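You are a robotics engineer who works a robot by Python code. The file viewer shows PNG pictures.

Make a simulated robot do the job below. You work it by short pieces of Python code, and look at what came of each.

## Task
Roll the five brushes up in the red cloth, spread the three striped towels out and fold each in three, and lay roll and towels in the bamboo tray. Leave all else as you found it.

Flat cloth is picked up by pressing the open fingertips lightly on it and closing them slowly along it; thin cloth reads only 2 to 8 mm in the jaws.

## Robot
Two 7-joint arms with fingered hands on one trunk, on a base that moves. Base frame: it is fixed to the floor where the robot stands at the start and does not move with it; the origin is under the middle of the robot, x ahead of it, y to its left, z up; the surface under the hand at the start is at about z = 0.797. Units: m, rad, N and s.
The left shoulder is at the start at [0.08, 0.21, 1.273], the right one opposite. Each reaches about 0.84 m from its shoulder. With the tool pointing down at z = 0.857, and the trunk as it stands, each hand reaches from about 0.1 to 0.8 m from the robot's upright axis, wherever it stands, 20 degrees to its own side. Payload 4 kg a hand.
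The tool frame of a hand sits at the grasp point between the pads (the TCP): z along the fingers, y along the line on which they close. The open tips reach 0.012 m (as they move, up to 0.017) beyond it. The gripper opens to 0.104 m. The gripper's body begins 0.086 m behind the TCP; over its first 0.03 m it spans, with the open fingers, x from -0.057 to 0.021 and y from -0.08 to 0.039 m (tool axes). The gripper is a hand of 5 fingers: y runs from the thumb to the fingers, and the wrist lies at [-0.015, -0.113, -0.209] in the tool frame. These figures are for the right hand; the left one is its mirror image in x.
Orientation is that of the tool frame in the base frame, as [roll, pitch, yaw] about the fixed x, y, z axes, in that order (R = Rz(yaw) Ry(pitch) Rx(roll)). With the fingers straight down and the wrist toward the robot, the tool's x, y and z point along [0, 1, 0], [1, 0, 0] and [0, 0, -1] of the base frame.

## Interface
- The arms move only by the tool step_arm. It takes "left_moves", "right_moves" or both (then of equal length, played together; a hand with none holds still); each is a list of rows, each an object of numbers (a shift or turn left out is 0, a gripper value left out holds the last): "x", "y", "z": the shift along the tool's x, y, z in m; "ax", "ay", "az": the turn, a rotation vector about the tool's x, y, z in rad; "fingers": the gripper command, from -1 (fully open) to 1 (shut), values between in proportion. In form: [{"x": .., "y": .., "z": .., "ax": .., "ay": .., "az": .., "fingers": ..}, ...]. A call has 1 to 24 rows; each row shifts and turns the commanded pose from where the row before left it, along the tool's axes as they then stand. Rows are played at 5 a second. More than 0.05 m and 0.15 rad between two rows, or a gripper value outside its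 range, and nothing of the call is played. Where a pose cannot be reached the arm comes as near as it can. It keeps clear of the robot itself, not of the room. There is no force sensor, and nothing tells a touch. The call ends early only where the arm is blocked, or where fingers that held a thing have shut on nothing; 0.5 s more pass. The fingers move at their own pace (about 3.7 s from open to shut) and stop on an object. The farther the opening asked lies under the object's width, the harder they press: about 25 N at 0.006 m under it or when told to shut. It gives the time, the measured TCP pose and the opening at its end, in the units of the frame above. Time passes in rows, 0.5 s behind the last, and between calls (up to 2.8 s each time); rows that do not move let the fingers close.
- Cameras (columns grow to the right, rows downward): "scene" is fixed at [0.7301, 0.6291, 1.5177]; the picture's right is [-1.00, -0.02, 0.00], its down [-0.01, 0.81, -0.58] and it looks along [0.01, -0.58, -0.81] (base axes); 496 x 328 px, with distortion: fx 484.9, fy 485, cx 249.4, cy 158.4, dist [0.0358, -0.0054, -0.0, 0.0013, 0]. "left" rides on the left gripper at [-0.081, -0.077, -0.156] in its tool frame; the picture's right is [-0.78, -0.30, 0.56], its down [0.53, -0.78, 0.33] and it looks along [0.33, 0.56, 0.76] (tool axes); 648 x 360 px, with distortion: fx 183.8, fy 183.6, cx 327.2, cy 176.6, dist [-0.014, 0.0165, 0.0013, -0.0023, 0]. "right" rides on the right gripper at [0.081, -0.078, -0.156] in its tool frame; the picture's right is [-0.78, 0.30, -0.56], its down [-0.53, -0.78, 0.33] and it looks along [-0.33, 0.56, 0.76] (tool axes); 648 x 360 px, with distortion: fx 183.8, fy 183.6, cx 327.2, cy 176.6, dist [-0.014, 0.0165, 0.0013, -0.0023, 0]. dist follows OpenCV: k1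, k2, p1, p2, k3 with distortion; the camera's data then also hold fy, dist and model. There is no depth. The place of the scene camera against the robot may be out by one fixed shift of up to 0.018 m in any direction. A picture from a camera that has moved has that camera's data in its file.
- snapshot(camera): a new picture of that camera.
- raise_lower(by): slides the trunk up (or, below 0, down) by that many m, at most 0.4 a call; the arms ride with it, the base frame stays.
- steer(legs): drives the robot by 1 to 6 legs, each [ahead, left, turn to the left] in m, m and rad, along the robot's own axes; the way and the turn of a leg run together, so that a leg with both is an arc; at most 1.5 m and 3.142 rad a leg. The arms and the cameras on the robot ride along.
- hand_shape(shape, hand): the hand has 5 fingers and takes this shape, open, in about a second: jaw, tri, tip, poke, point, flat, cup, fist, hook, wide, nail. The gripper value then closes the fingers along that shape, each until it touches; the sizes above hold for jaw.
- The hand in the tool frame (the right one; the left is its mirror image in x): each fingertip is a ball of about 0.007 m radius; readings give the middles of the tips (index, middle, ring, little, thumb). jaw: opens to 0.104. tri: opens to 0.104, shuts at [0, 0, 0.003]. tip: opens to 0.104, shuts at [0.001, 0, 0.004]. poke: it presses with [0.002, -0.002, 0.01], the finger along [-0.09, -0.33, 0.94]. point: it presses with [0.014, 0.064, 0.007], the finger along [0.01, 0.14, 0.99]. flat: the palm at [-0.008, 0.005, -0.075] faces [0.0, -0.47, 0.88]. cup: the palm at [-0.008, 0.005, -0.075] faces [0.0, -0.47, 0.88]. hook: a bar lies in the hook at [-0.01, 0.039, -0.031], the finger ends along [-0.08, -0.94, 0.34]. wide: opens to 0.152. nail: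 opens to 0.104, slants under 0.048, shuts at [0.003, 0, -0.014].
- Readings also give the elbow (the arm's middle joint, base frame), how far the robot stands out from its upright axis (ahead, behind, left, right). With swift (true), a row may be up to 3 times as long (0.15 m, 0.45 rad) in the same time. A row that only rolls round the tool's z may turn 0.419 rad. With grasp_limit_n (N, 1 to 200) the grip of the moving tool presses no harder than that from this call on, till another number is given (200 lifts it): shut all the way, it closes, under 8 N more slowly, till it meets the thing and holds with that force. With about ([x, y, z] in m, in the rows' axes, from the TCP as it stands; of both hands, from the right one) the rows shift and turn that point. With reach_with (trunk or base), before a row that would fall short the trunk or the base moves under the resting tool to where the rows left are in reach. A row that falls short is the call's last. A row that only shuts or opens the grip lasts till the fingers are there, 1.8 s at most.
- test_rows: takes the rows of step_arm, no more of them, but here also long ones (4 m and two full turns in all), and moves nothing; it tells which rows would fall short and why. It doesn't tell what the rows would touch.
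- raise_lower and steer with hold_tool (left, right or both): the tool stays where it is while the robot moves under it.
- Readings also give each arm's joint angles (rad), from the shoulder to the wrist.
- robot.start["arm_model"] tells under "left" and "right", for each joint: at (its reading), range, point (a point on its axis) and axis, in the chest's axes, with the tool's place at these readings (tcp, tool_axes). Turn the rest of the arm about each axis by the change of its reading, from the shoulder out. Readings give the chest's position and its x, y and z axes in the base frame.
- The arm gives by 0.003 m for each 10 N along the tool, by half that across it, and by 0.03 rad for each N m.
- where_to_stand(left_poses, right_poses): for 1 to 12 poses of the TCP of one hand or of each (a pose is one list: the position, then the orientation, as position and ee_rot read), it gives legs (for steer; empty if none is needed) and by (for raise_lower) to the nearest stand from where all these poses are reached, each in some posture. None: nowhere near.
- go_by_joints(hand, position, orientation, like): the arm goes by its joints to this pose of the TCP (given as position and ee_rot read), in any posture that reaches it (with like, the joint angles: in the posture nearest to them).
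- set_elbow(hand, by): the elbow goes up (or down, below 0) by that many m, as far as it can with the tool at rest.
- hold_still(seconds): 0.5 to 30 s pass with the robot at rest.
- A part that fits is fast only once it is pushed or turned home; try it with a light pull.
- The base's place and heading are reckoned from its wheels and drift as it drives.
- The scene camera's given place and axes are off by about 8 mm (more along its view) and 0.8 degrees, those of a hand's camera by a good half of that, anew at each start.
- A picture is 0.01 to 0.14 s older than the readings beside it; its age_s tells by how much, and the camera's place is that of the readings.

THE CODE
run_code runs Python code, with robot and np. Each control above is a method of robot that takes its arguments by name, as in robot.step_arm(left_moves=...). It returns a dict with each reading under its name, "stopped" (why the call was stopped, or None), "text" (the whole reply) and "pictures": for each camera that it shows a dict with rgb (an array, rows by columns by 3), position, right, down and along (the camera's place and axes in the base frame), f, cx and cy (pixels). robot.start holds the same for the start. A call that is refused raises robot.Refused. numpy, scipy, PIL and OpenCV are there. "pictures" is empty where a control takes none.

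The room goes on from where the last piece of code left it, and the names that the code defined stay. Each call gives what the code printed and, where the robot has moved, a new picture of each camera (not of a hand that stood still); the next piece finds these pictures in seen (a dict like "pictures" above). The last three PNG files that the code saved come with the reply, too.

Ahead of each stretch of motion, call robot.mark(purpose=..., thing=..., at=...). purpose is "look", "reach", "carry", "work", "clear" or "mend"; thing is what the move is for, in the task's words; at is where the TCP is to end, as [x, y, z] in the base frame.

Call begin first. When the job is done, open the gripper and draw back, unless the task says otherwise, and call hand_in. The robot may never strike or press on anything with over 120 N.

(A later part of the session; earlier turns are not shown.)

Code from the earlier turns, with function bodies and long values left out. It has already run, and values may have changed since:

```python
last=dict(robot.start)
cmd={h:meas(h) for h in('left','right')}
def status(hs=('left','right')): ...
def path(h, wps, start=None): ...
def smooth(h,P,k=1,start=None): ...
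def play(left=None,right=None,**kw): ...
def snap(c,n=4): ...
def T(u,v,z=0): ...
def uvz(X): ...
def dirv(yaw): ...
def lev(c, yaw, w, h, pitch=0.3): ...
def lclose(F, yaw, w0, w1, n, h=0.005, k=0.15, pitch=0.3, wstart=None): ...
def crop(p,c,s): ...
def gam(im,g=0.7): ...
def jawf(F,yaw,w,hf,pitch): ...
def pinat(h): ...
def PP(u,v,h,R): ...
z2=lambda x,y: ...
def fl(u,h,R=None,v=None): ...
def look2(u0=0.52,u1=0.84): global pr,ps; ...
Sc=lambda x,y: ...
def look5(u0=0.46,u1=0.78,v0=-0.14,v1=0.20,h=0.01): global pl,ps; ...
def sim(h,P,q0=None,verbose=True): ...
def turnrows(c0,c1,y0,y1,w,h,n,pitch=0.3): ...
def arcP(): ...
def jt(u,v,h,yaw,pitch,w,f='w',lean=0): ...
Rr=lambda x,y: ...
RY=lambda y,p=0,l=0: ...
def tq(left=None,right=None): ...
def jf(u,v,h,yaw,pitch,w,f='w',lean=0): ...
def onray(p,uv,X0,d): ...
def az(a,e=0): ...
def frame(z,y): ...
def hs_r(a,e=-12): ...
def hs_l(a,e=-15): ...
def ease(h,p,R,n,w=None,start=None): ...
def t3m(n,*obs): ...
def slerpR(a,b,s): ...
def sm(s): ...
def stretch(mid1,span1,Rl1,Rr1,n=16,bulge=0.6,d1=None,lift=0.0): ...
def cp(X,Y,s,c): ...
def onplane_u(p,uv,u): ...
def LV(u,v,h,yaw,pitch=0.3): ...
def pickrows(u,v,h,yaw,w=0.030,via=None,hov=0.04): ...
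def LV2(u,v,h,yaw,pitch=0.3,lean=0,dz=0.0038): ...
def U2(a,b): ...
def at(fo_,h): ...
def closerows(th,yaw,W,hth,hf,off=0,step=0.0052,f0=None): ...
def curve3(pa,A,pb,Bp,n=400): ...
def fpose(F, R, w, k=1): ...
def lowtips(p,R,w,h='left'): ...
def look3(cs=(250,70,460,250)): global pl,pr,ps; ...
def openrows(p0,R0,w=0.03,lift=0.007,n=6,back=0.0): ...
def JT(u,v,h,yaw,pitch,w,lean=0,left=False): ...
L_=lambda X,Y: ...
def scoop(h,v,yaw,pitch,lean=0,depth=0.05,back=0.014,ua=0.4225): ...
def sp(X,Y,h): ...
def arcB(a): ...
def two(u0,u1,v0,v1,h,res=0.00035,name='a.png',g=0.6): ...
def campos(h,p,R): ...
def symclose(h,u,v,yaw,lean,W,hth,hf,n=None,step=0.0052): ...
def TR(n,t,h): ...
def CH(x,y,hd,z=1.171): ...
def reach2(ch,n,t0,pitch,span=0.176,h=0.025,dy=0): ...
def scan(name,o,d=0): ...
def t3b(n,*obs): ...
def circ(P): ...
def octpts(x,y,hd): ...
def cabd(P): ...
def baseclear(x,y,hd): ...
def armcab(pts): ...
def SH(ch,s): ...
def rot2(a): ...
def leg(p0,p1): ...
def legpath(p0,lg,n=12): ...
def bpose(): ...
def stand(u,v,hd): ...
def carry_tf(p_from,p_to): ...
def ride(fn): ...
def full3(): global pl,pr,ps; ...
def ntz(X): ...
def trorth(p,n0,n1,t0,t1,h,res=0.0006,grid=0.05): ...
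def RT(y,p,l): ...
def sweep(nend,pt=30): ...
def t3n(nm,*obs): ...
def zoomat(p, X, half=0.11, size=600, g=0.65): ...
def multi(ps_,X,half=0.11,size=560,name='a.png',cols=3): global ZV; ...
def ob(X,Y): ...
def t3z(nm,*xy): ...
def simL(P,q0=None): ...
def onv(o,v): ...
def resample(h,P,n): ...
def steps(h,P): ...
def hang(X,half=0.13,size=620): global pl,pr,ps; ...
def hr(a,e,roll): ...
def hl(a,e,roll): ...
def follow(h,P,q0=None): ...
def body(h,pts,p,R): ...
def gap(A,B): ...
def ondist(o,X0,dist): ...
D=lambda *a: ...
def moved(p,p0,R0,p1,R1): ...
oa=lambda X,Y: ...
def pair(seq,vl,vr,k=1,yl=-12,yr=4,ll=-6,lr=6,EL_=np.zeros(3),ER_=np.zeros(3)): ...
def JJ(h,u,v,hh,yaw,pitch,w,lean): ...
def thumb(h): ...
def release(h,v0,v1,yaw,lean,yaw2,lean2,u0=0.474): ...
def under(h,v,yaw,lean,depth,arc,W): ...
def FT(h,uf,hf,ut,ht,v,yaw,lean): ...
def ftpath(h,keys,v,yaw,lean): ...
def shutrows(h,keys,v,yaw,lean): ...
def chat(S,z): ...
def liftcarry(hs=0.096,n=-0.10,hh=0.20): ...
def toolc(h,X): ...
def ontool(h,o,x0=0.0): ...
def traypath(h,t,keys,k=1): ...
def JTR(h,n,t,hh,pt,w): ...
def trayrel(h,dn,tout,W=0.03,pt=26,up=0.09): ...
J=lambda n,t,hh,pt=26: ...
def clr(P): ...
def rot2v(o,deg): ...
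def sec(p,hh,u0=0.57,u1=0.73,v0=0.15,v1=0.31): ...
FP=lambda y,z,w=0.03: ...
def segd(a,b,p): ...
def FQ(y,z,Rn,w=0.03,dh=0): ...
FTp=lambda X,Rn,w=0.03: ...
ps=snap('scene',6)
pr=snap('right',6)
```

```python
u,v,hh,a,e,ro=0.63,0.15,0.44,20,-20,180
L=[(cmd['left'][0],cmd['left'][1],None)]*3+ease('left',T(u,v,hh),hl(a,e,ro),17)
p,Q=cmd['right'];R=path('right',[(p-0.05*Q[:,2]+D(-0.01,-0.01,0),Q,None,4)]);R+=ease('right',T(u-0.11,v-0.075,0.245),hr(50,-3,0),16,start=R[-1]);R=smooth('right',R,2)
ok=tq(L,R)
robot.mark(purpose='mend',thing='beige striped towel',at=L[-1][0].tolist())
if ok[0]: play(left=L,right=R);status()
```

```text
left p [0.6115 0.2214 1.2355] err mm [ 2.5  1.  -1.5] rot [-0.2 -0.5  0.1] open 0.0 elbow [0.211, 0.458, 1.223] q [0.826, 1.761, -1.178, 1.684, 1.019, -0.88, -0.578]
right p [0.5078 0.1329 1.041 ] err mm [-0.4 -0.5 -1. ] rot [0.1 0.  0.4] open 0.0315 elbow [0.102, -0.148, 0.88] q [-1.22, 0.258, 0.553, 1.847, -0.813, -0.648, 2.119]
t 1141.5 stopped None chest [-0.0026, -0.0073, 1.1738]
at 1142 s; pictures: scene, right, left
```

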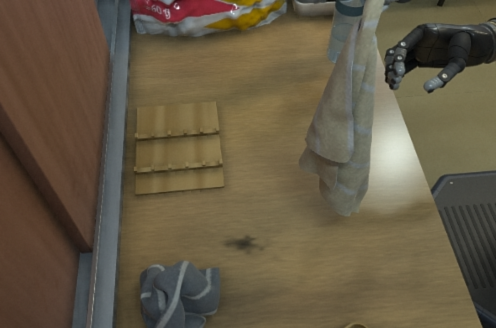

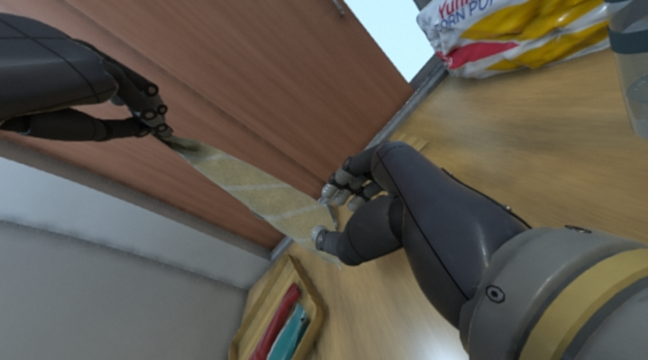

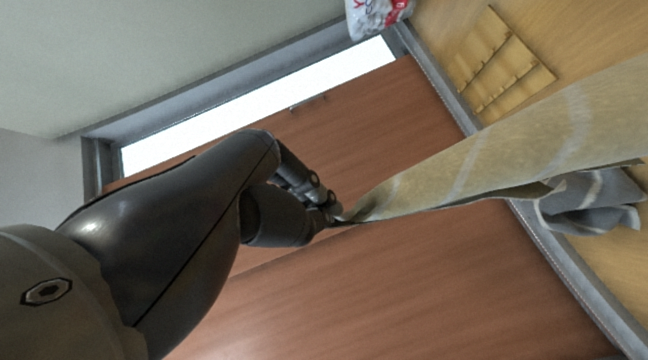

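```python
hang(cmd['left'][0]+D(0.0,0,-0.17),0.2,640)
```

```text
at 1143 s; pictures: a.png
```

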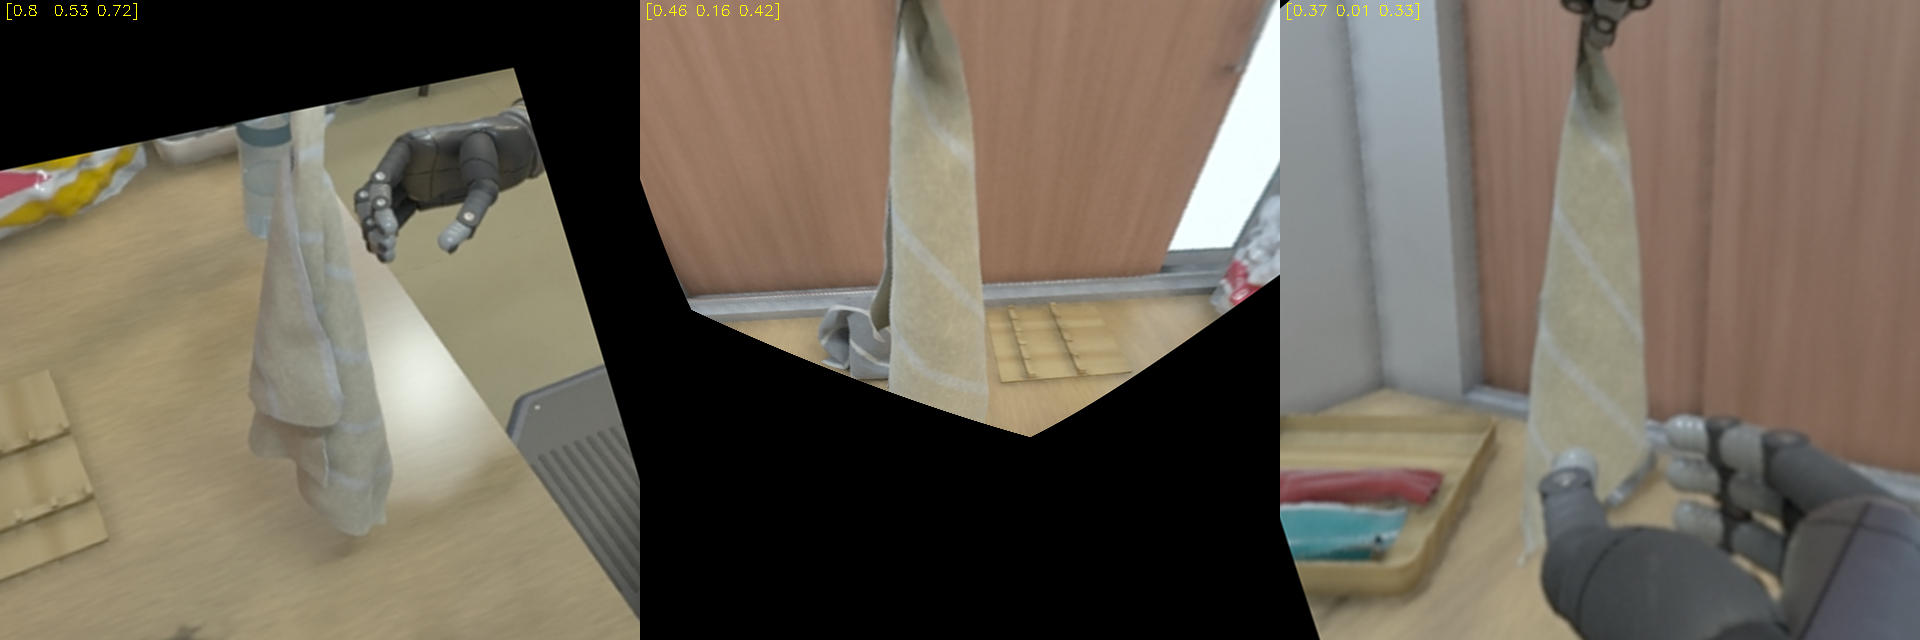

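```python
ps=snap('scene',6);pl=snap('left',8);pr=snap('right',8)
multi([pl,pr],cmd['left'][0]+D(0.0,0,-0.035),half=0.06,size=900,cols=2,name='a.png')
multi([ps,pl],cmd['left'][0]+D(0.0,0,-0.19),half=0.13,size=900,cols=2,name='b.png')
```

```text
at 1143 s; pictures: a.png, b.png
```

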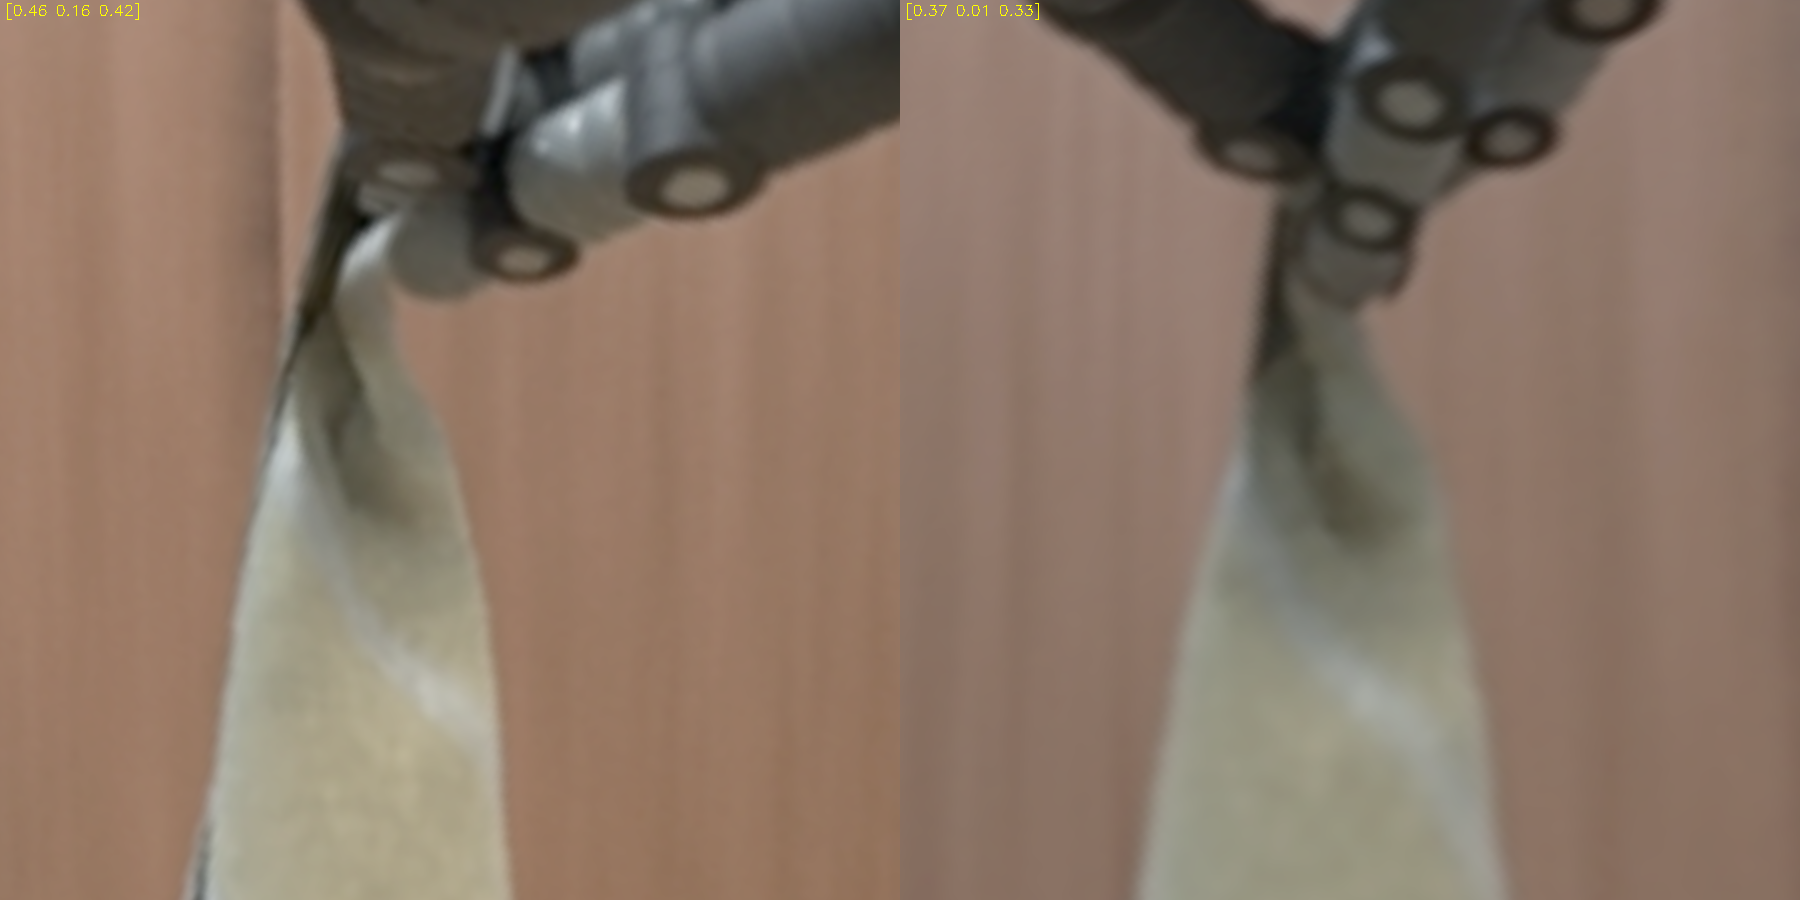

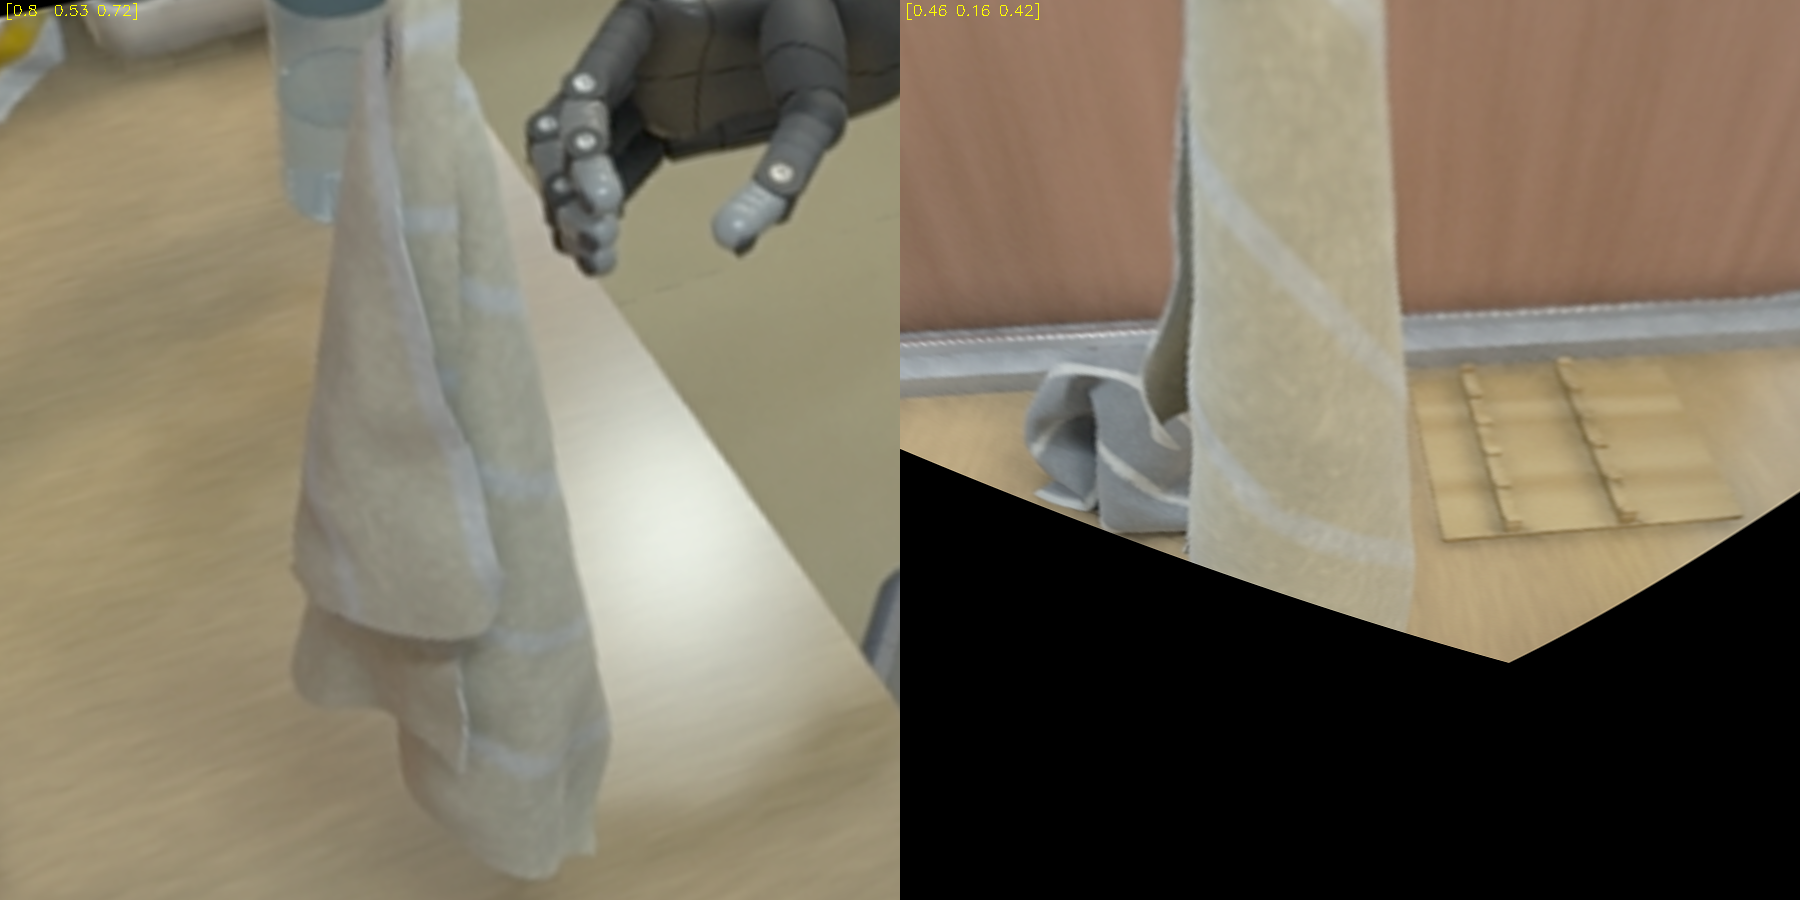

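```python
for (a,e,ro) in[(20,0,235),(20,5,255),(10,0,245),(30,5,250),(25,-5,265)]:
    L=ease('left',T(0.63,0.15,0.44),hl(a,e,ro),14)
    print((a,e,ro),tq(left=L),steps('left',L));simL(L)
```

```text
(20, 0, 235) (True, 'every row is in reach') (0.0, 0.09)
L err 0.0000 cab 0.111 margin 0.09 elbow [0.26 0.39 0.52] [ 0.7   2.07 -1.42  1.62  1.18 -1.09 -1.31]
(20, 5, 255) (True, 'every row is in reach') (0.0, 0.122)
L err 0.0000 cab 0.111 margin 0.03 elbow [0.28 0.35 0.54] [ 0.57  2.13 -1.54  1.57  1.14 -1.26 -1.49]
(10, 0, 245) (True, 'every row is in reach') (0.0, 0.109)
L err 0.0000 cab 0.110 margin 0.10 elbow [0.26 0.4  0.52] [ 0.75  2.06 -1.39  1.6   1.31 -1.05 -1.65]
(30, 5, 250) (True, 'every row is in reach') (0.0, 0.113)
L err 0.0000 cab 0.112 margin 0.03 elbow [0.29 0.33 0.54] [ 0.45  2.13 -1.59  1.5   1.1  -1.37 -1.31]
(25, -5, 265) (True, 'every row is in reach') (0.0, 0.132)
L err 0.0000 cab 0.112 margin 0.03 elbow [0.3  0.32 0.54] [ 0.4   2.13 -1.54  1.33  1.3  -1.51 -1.72]
at 1143 s; pictures: scene
```

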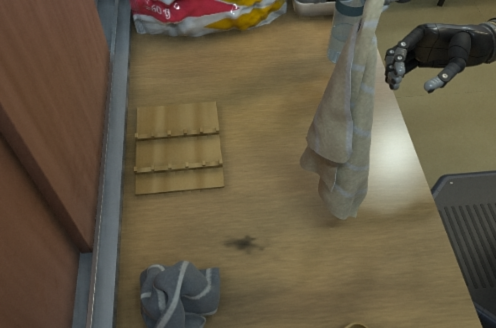

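```python
L=ease('left',T(0.63,0.15,0.44),hl(15,3,245),12)
ok=tq(left=L);print(ok,steps('left',L))
if ok[0]: play(left=L);status(('left',))
```

```text
(True, 'every row is in reach') (0.0, 0.125)
left p [0.6116 0.2207 1.2351] err mm [ 2.6  0.3 -1.9] rot [-0.3 -0.   0.4] open 0.0 elbow [0.254, 0.42, 1.241] q [0.628, 1.824, -1.206, 1.623, 0.977, -1.337, -1.634]
t 1145.4 stopped None chest [-0.0025, -0.0078, 1.1729]
at 1145 s; pictures: scene, left
```

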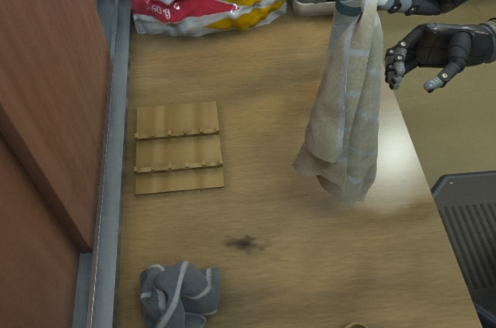

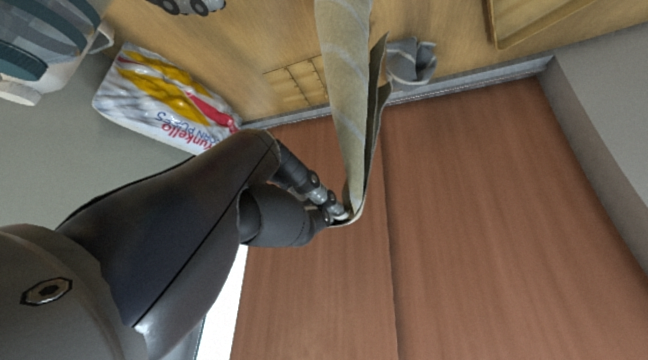

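```python
hang(cmd['left'][0]+D(0.0,0,-0.17),0.2,640)
multi([ps,pl,pr],cmd['left'][0]+D(0.0,0,-0.035),half=0.06,size=640,cols=3,name='b.png')
```

```text
at 1147 s; pictures: a.png, b.png
```

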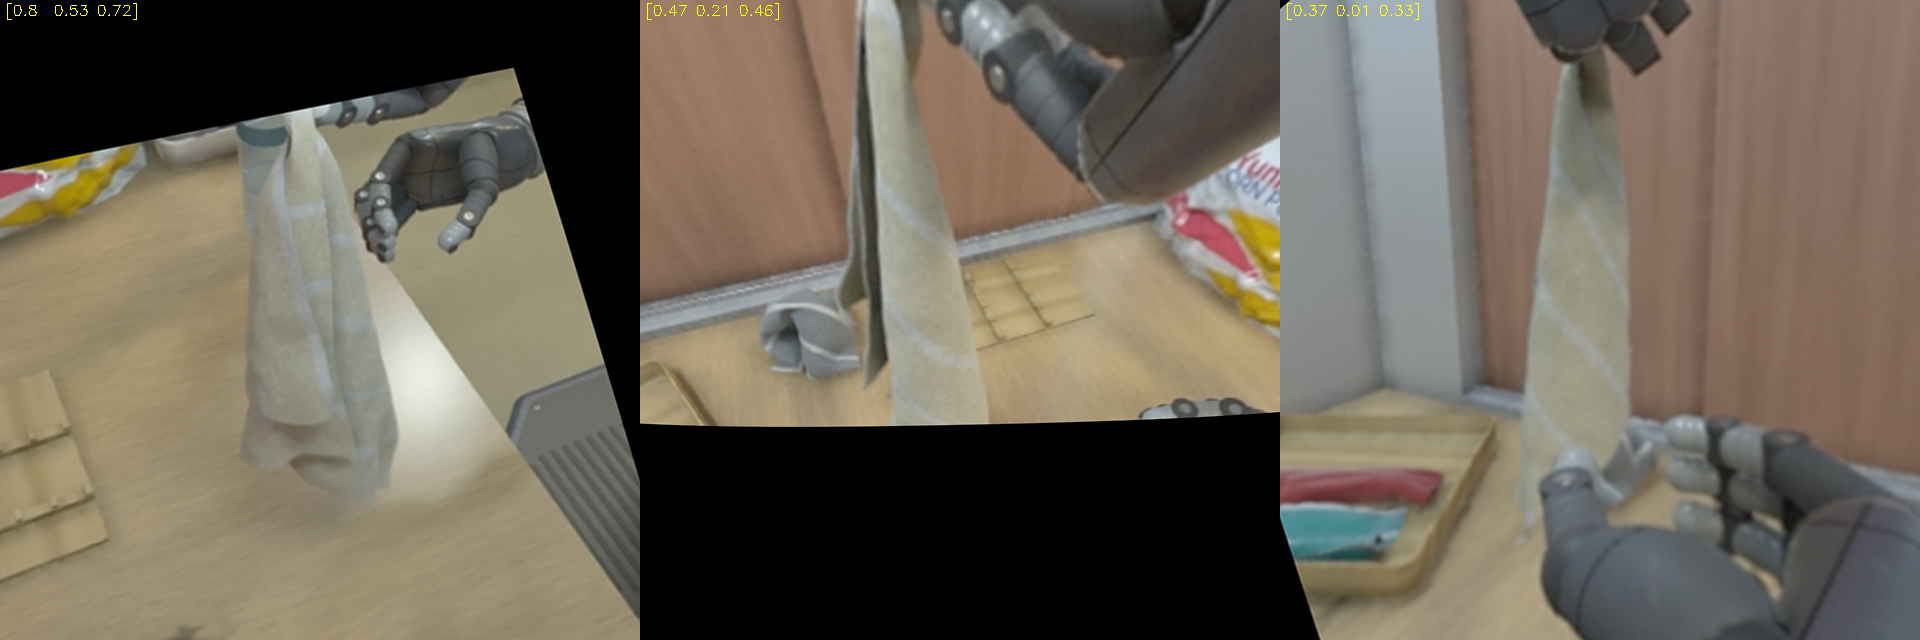

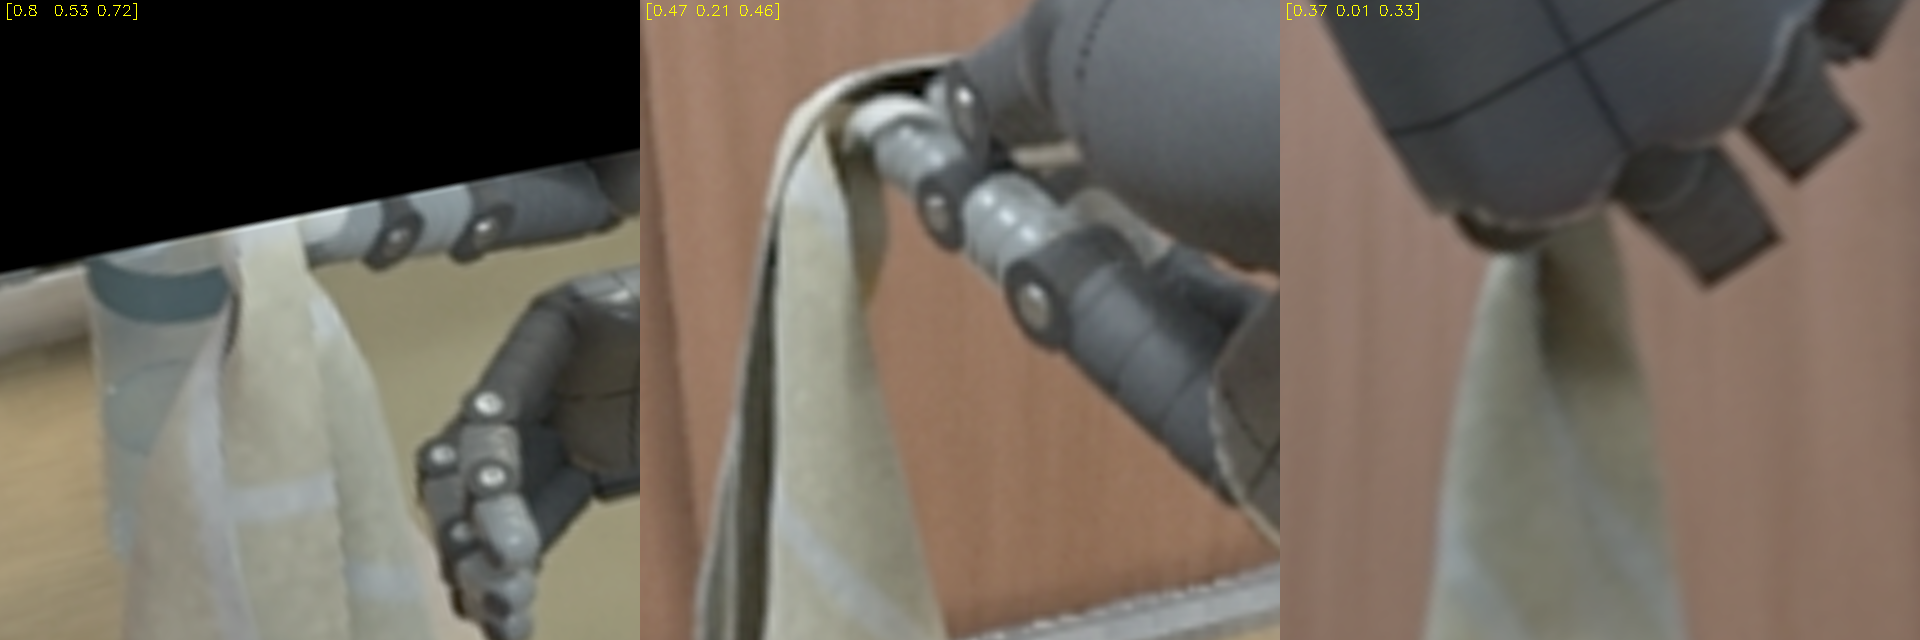

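```python
ps=snap('scene',8);pl=snap('left',8);pr=snap('right',8)
multi([ps,pl],cmd['left'][0]+D(0.0,0.01,-0.25),half=0.13,size=950,cols=2,name='a.png')
```

```text
at 1148 s; pictures: a.png
```

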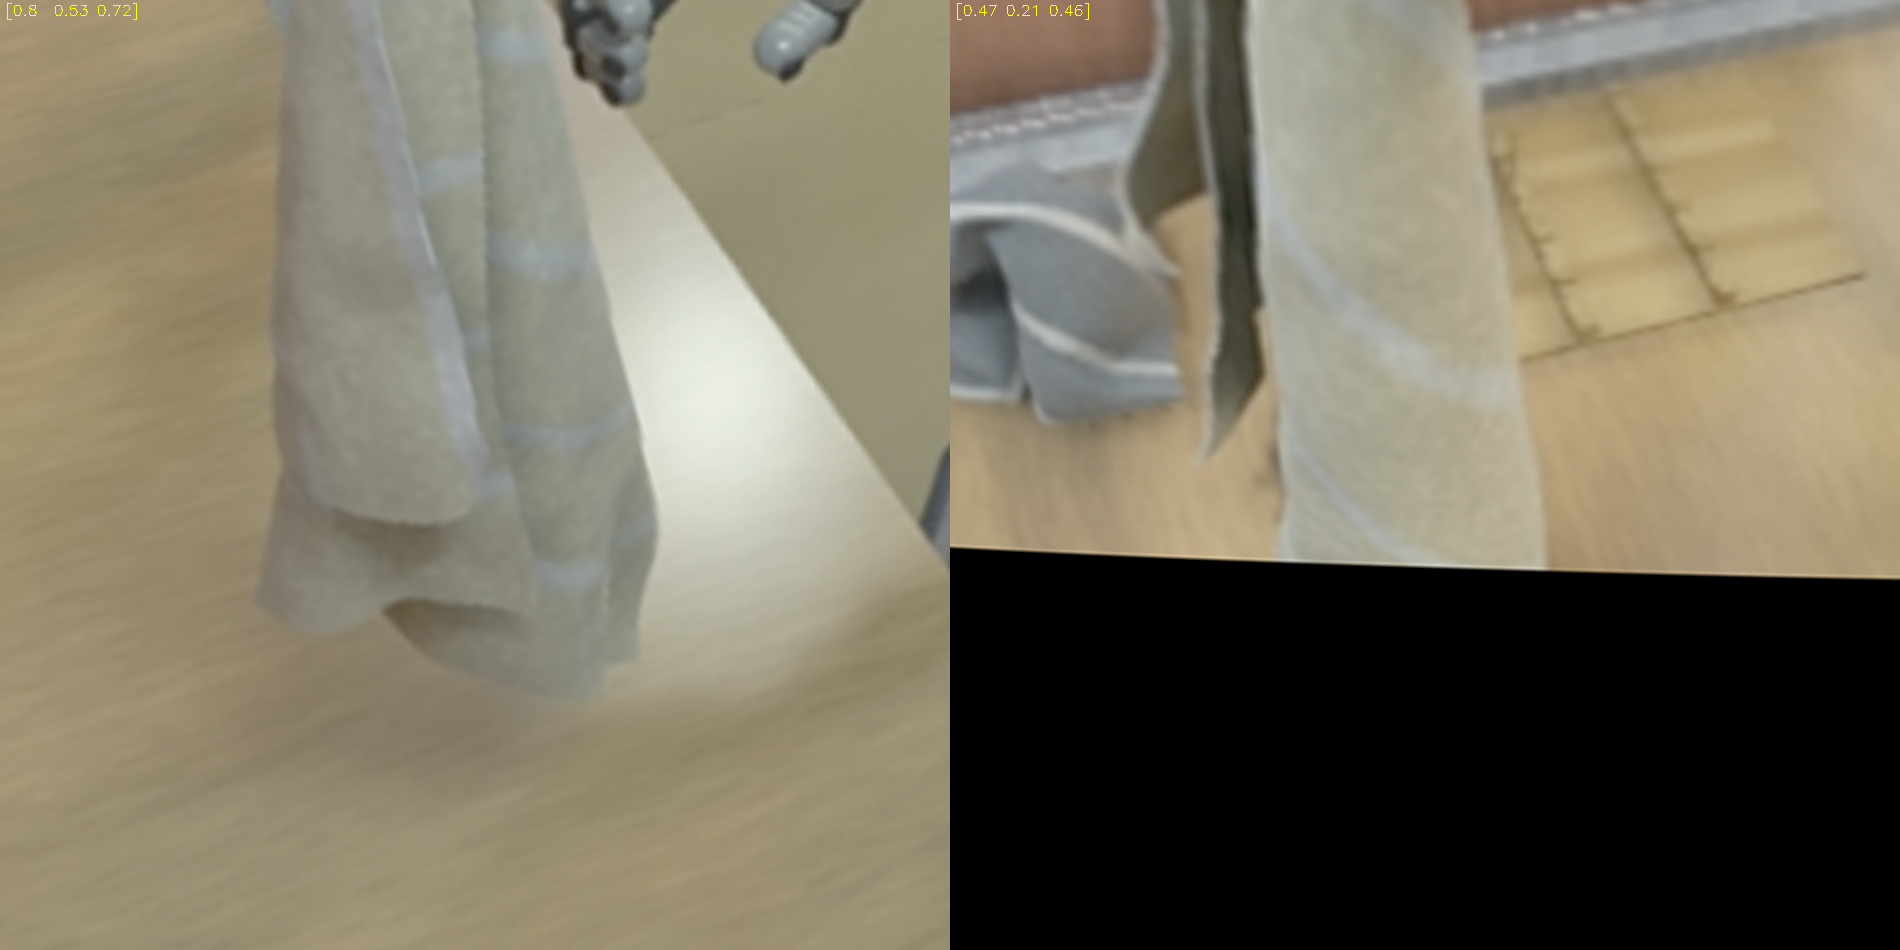

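```python
t3z('C2 bulge',(487,455),(1120,185));t3z('C2 bend',(465,515),(1128,240));t3z('C4',(535,615),(1203,462));t3z('door side',(330,505),(1205,192));t3z('hem',(440,280),(1160,40))
t3z('C4 edge',(512,480),(1215,280));t3z('hem4',(420,598),(1262,375));t3z('body left',(600,570),(1282,470))
print(uvz(cmd['left'][0]))
```

```text
C2 bulge [0.657 0.22  0.287] [3.1 3.1]
C2 bend [0.662 0.221 0.266] [1.8 1.8]
C4 [0.64  0.218 0.206] [0.7 0.7]
door side [0.685 0.2   0.255] [0.6 0.6]
hem [0.657 0.202 0.323] [1.2 1.2]
C4 edge [0.647 0.208 0.261] [6. 6.]
hem4 [0.664 0.198 0.203] [1.8 1.8]
body left [0.623 0.206 0.21 ] [9.4 9.4]
[0.63 0.15 0.44]
at 1148 s; pictures: none, as the robot has not moved
```

```python
L=ease('left',T(0.615,0.17,0.50),RY(-15,60),24)
R=ease('right',T(0.52,0.085,0.17),hr(48,-5,0),24,w=0.05)
print(tq(L,R),steps('left',L),steps('right',R));simL(L);sim('right',R)
```

```text
(True, 'every row is in reach') (0.003, 0.136) (0.004, 0.003)
L err 0.0000 cab 0.148 margin 0.36 elbow [0.3  0.34 0.23] [ 0.51  1.14 -0.44  1.79  0.56 -1.03  0.21]
err 0.0000 bottle 0.200 margin 0.50 elbow_h 0.08 q [-1.29  0.19  0.57  1.66 -1.14 -0.6   2.5 ]
at 1148 s; pictures: scene
```

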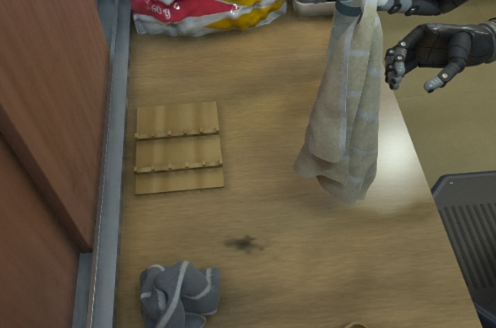

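```python
robot.mark(purpose='reach',thing='beige striped towel',at=R[-1][0].tolist())
play(left=L,right=R);status()
```

```text
left p [0.5943 0.2391 1.2948] err mm [ 2.5  0.6 -2.2] rot [ 0.4 -0.1 -0.2] open 0.0 elbow [0.261, 0.371, 1.032] q [0.511, 1.14, -0.447, 1.794, 0.55, -1.031, 0.222]
right p [0.5061 0.143  0.9659] err mm [-0.9 -0.3 -1.1] rot [0.2 0.6 0.4] open 0.0489 elbow [0.094, -0.171, 0.876] q [-1.285, 0.176, 0.56, 1.67, -1.154, -0.597, 2.538]
t 1153.5 stopped None chest [-0.0026, -0.0076, 1.1737]
at 1154 s; pictures: scene, right, left
```

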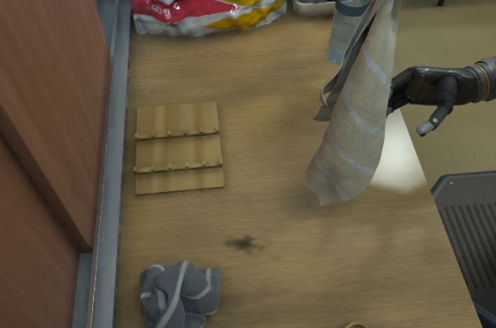

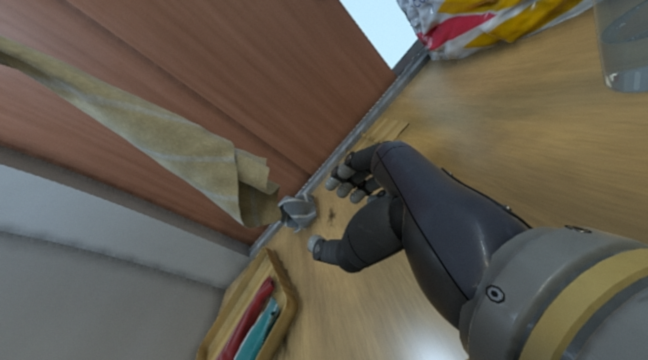

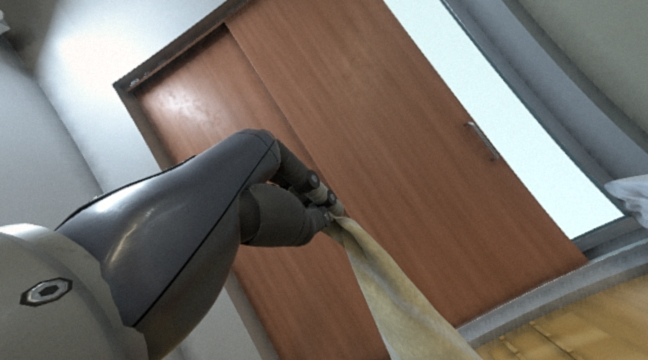

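```python
hang(cmd['left'][0]+D(0.0,0,-0.25),0.15,640)
```

```text
at 1155 s; pictures: a.png
```

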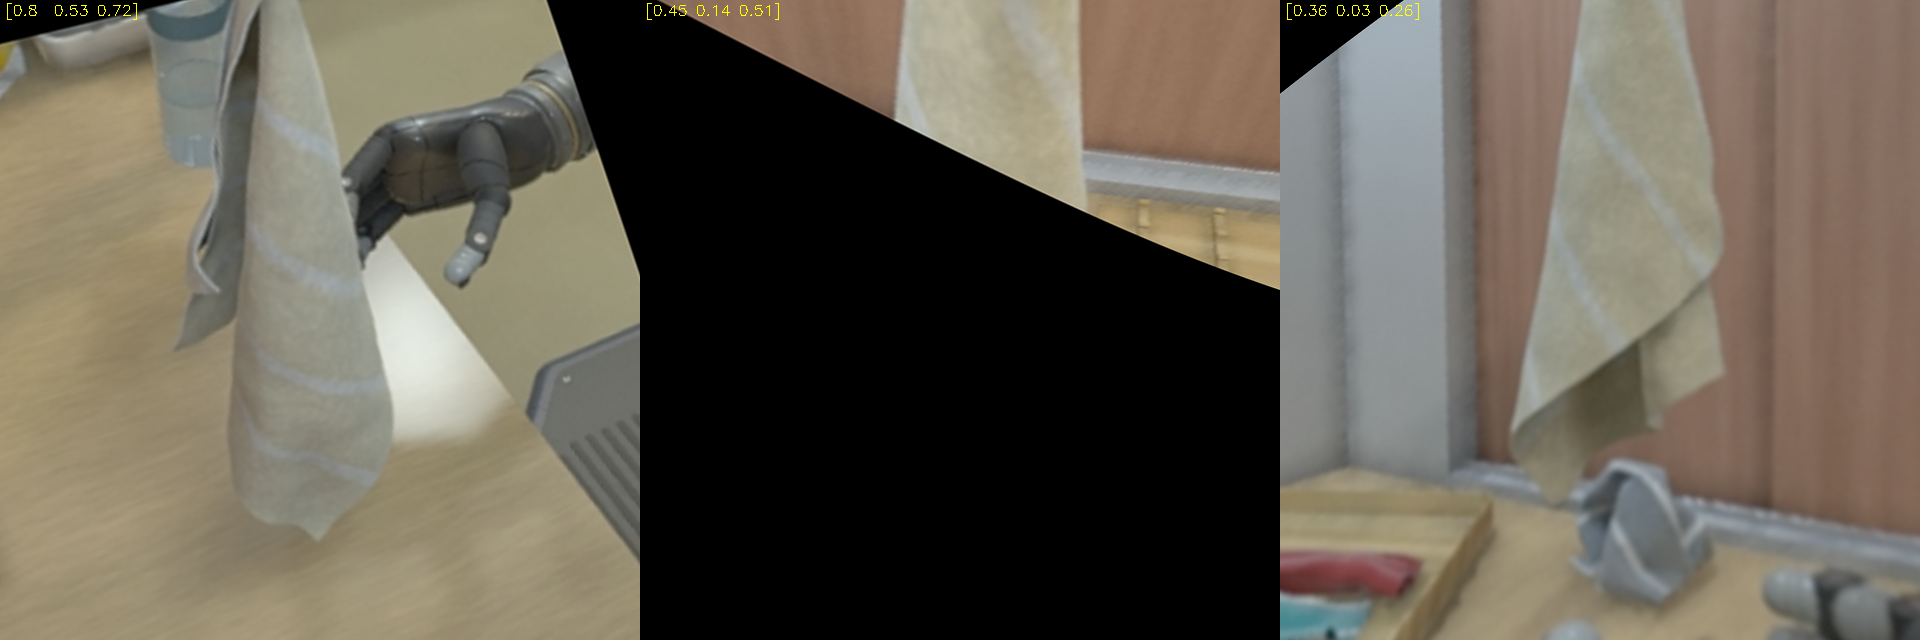

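```python
C3=t3z('C3',(319,541),(1557,505));t3z('C4',(175,351),(1725,375));t3z('near edge',(393,420),(1512,440))
ps=snap('scene',8);pr=snap('right',8)
multi([ps,pr],C3+D(0,0,0.03),half=0.07,size=900,cols=2,name='a.png')
```

```text
C3 [0.642 0.217 0.144] [3.3 3.3]
C4 [0.676 0.13  0.219] [1.4 1.4]
near edge [0.59  0.202 0.194] [0.4 0.4]
at 1155 s; pictures: a.png
```

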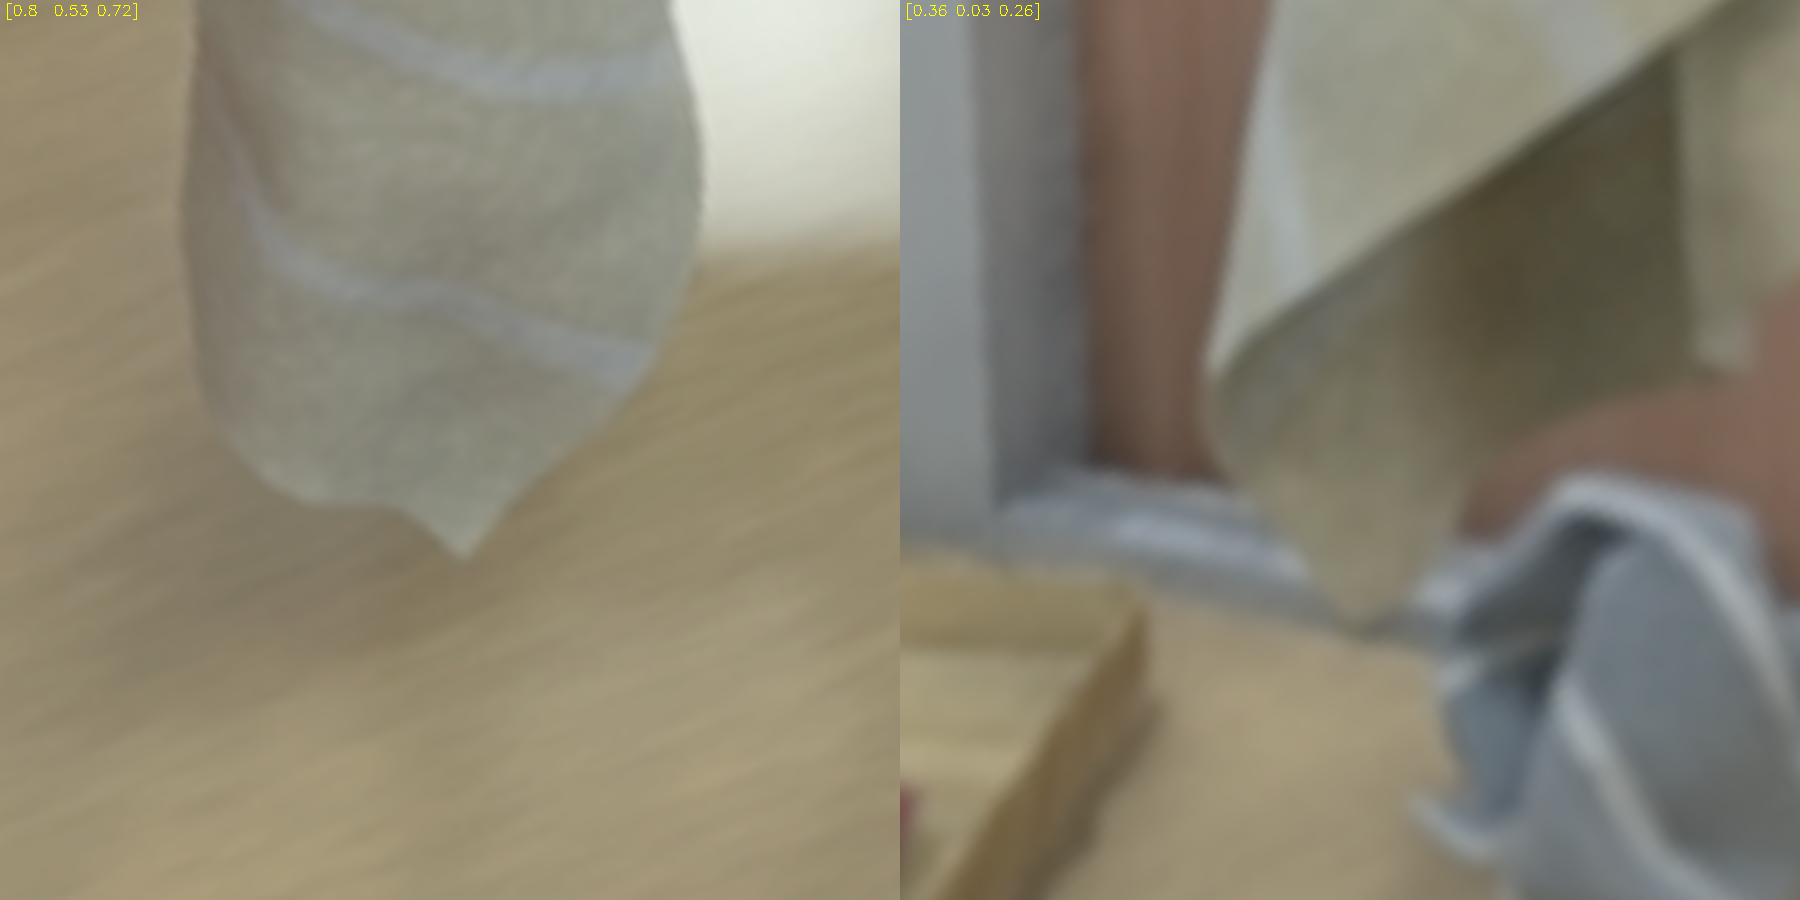

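```python
C3=t3z('tip',(466,560),(1365,635))
A=[ob(*a)[1] for a in [(520,497),(590,435),(650,370)]];B=[ob(*a)[1] for a in [(1365,635),(1320,600),(1280,535),(1230,475),(1208,410),(1215,365)]]
S_=curve3(ps,A,pr,B);print(S_)
A=[ob(*a)[1] for a in [(430,530),(385,505),(310,502),(240,455)]];B=[ob(*a)[1] for a in [(1365,635),(1420,585),(1450,530),(1480,475),(1560,420),(1650,390),(1720,380)]]
H_=curve3(ps,A,pr,B);print(H_)
```

```text
tip [0.642 0.217 0.143] [2.7 2.7]
[[0.632 0.222 0.16  0.   ]
 [0.625 0.23  0.185 0.   ]
 [0.612 0.223 0.185 0.003]]
[[0.644 0.213 0.146 0.   ]
 [0.65  0.209 0.151 0.   ]
 [0.663 0.209 0.162 0.   ]
 [0.671 0.202 0.172 0.   ]]
at 1155 s; pictures: none, as the robot has not moved
```

```python
pc=T(0.647,0.216,0.169)
for a,e,ro in[(62,45,-90),(70,40,-70),(80,35,-60),(90,30,-50),(100,20,-35)]:
    Rc=hr(a,e,ro);R=ease('right',pc-0.055*Rc[:,2],Rc,16)+[(pc,Rc,None)]
    print((a,e,ro),tq(right=R),'y.n',round(float(Rc[:,1]@az(62)),2));sim('right',R)
```

```text
(62, 45, -90) (True, 'every row is in reach') y.n 0.71
err 0.0000 bottle 0.135 margin 0.35 elbow_h 0.08 q [-0.57  0.9   0.37  0.38  1.82 -0.79  0.96]
(70, 40, -70) (True, 'every row is in reach') y.n 0.65
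err 0.0001 bottle 0.131 margin 0.46 elbow_h 0.08 q [-0.55  0.85  0.22  0.5   1.88 -0.64  0.78]
(80, 35, -60) (True, 'every row is in reach') y.n 0.63
err 0.0000 bottle 0.110 margin 0.41 elbow_h 0.08 q [-0.52  0.9   0.26  0.45  1.68 -0.73  0.75]
(90, 30, -50) (True, 'every row is in reach') y.n 0.64
err 0.0000 bottle 0.090 margin 0.26 elbow_h 0.08 q [-0.46  1.    0.29  0.3   1.59 -0.84  0.59]
(100, 20, -35) (True, 'every row is in reach') y.n 0.66
err 0.0001 bottle 0.071 margin 0.10 elbow_h 0.08 q [-0.4   1.11  0.25  0.13  1.54 -0.89  0.3 ]
at 1155 s; pictures: scene
```

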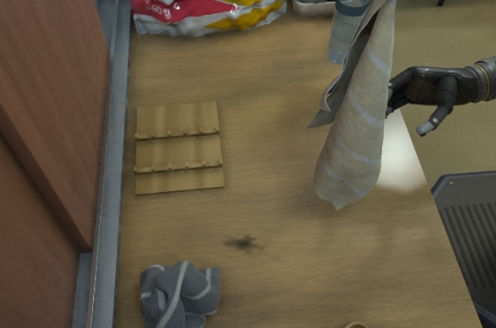

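```python
dl=D(-0.04,-0.05,0.02);pc=T(0.647,0.216,0.169)+dl;Rc=hr(62,42,-85)
L=ease('left',cmd['left'][0]+dl,cmd['left'][1],17);R=ease('right',pc-0.07*Rc[:,2],Rc,17,w=0.04)
ok=tq(L,R);print(ok,steps('right',R));simL(L);sim('right',R)
if ok[0] and steps('right',R)[1]<0.15: play(left=L,right=R);status()
```

```text
(True, 'every row is in reach') (0.006, 0.128)
L err 0.0000 cab 0.185 margin 0.65 elbow [0.32 0.32 0.25] [ 0.42  1.21 -0.47  1.91  0.42 -1.2   0.38]
err 0.0000 bottle 0.100 margin 0.51 elbow_h 0.08 q [-0.62  0.45  0.41  1.05  1.63 -0.79  1.26]
left p [0.5606 0.1845 1.3157] err mm [ 2.9  0.2 -1.3] rot [ 0.4  0.  -0.1] open 0.0 elbow [0.285, 0.353, 1.052] q [0.405, 1.215, -0.464, 1.911, 0.414, -1.215, 0.377]
right p [0.5648 0.185  0.9387] err mm [-0.4 -0.2 -0.5] rot [0.5 0.5 0.2] open 0.0399 elbow [0.174, -0.129, 0.894] q [-0.62, 0.435, 0.401, 1.058, 1.658, -0.784, 1.257]
t 1158.9 stopped None chest [-0.0021, -0.0076, 1.1732]
at 1159 s; pictures: scene, right, left
```

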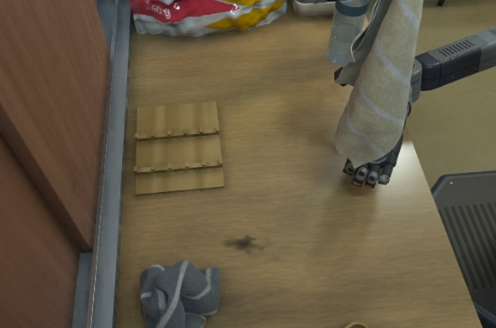

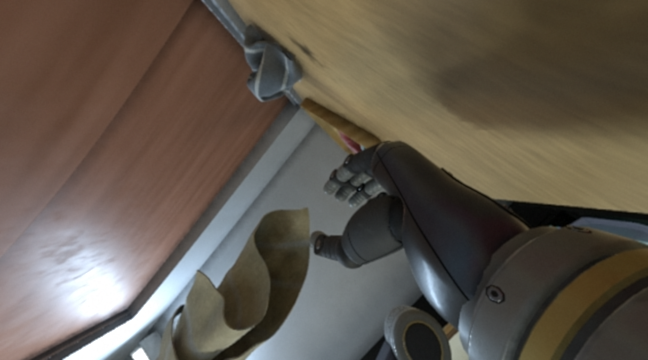

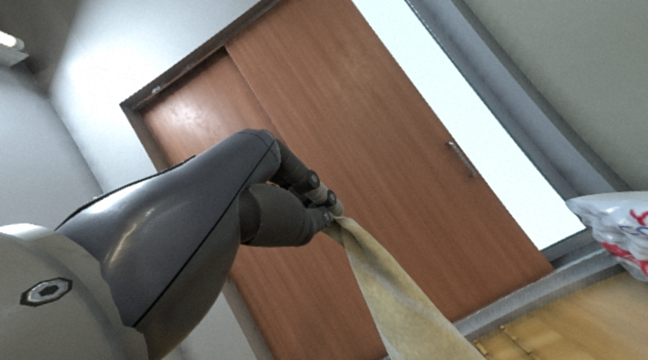

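```python
hang(pc,0.08,640)
```

```text
at 1159 s; pictures: a.png
```

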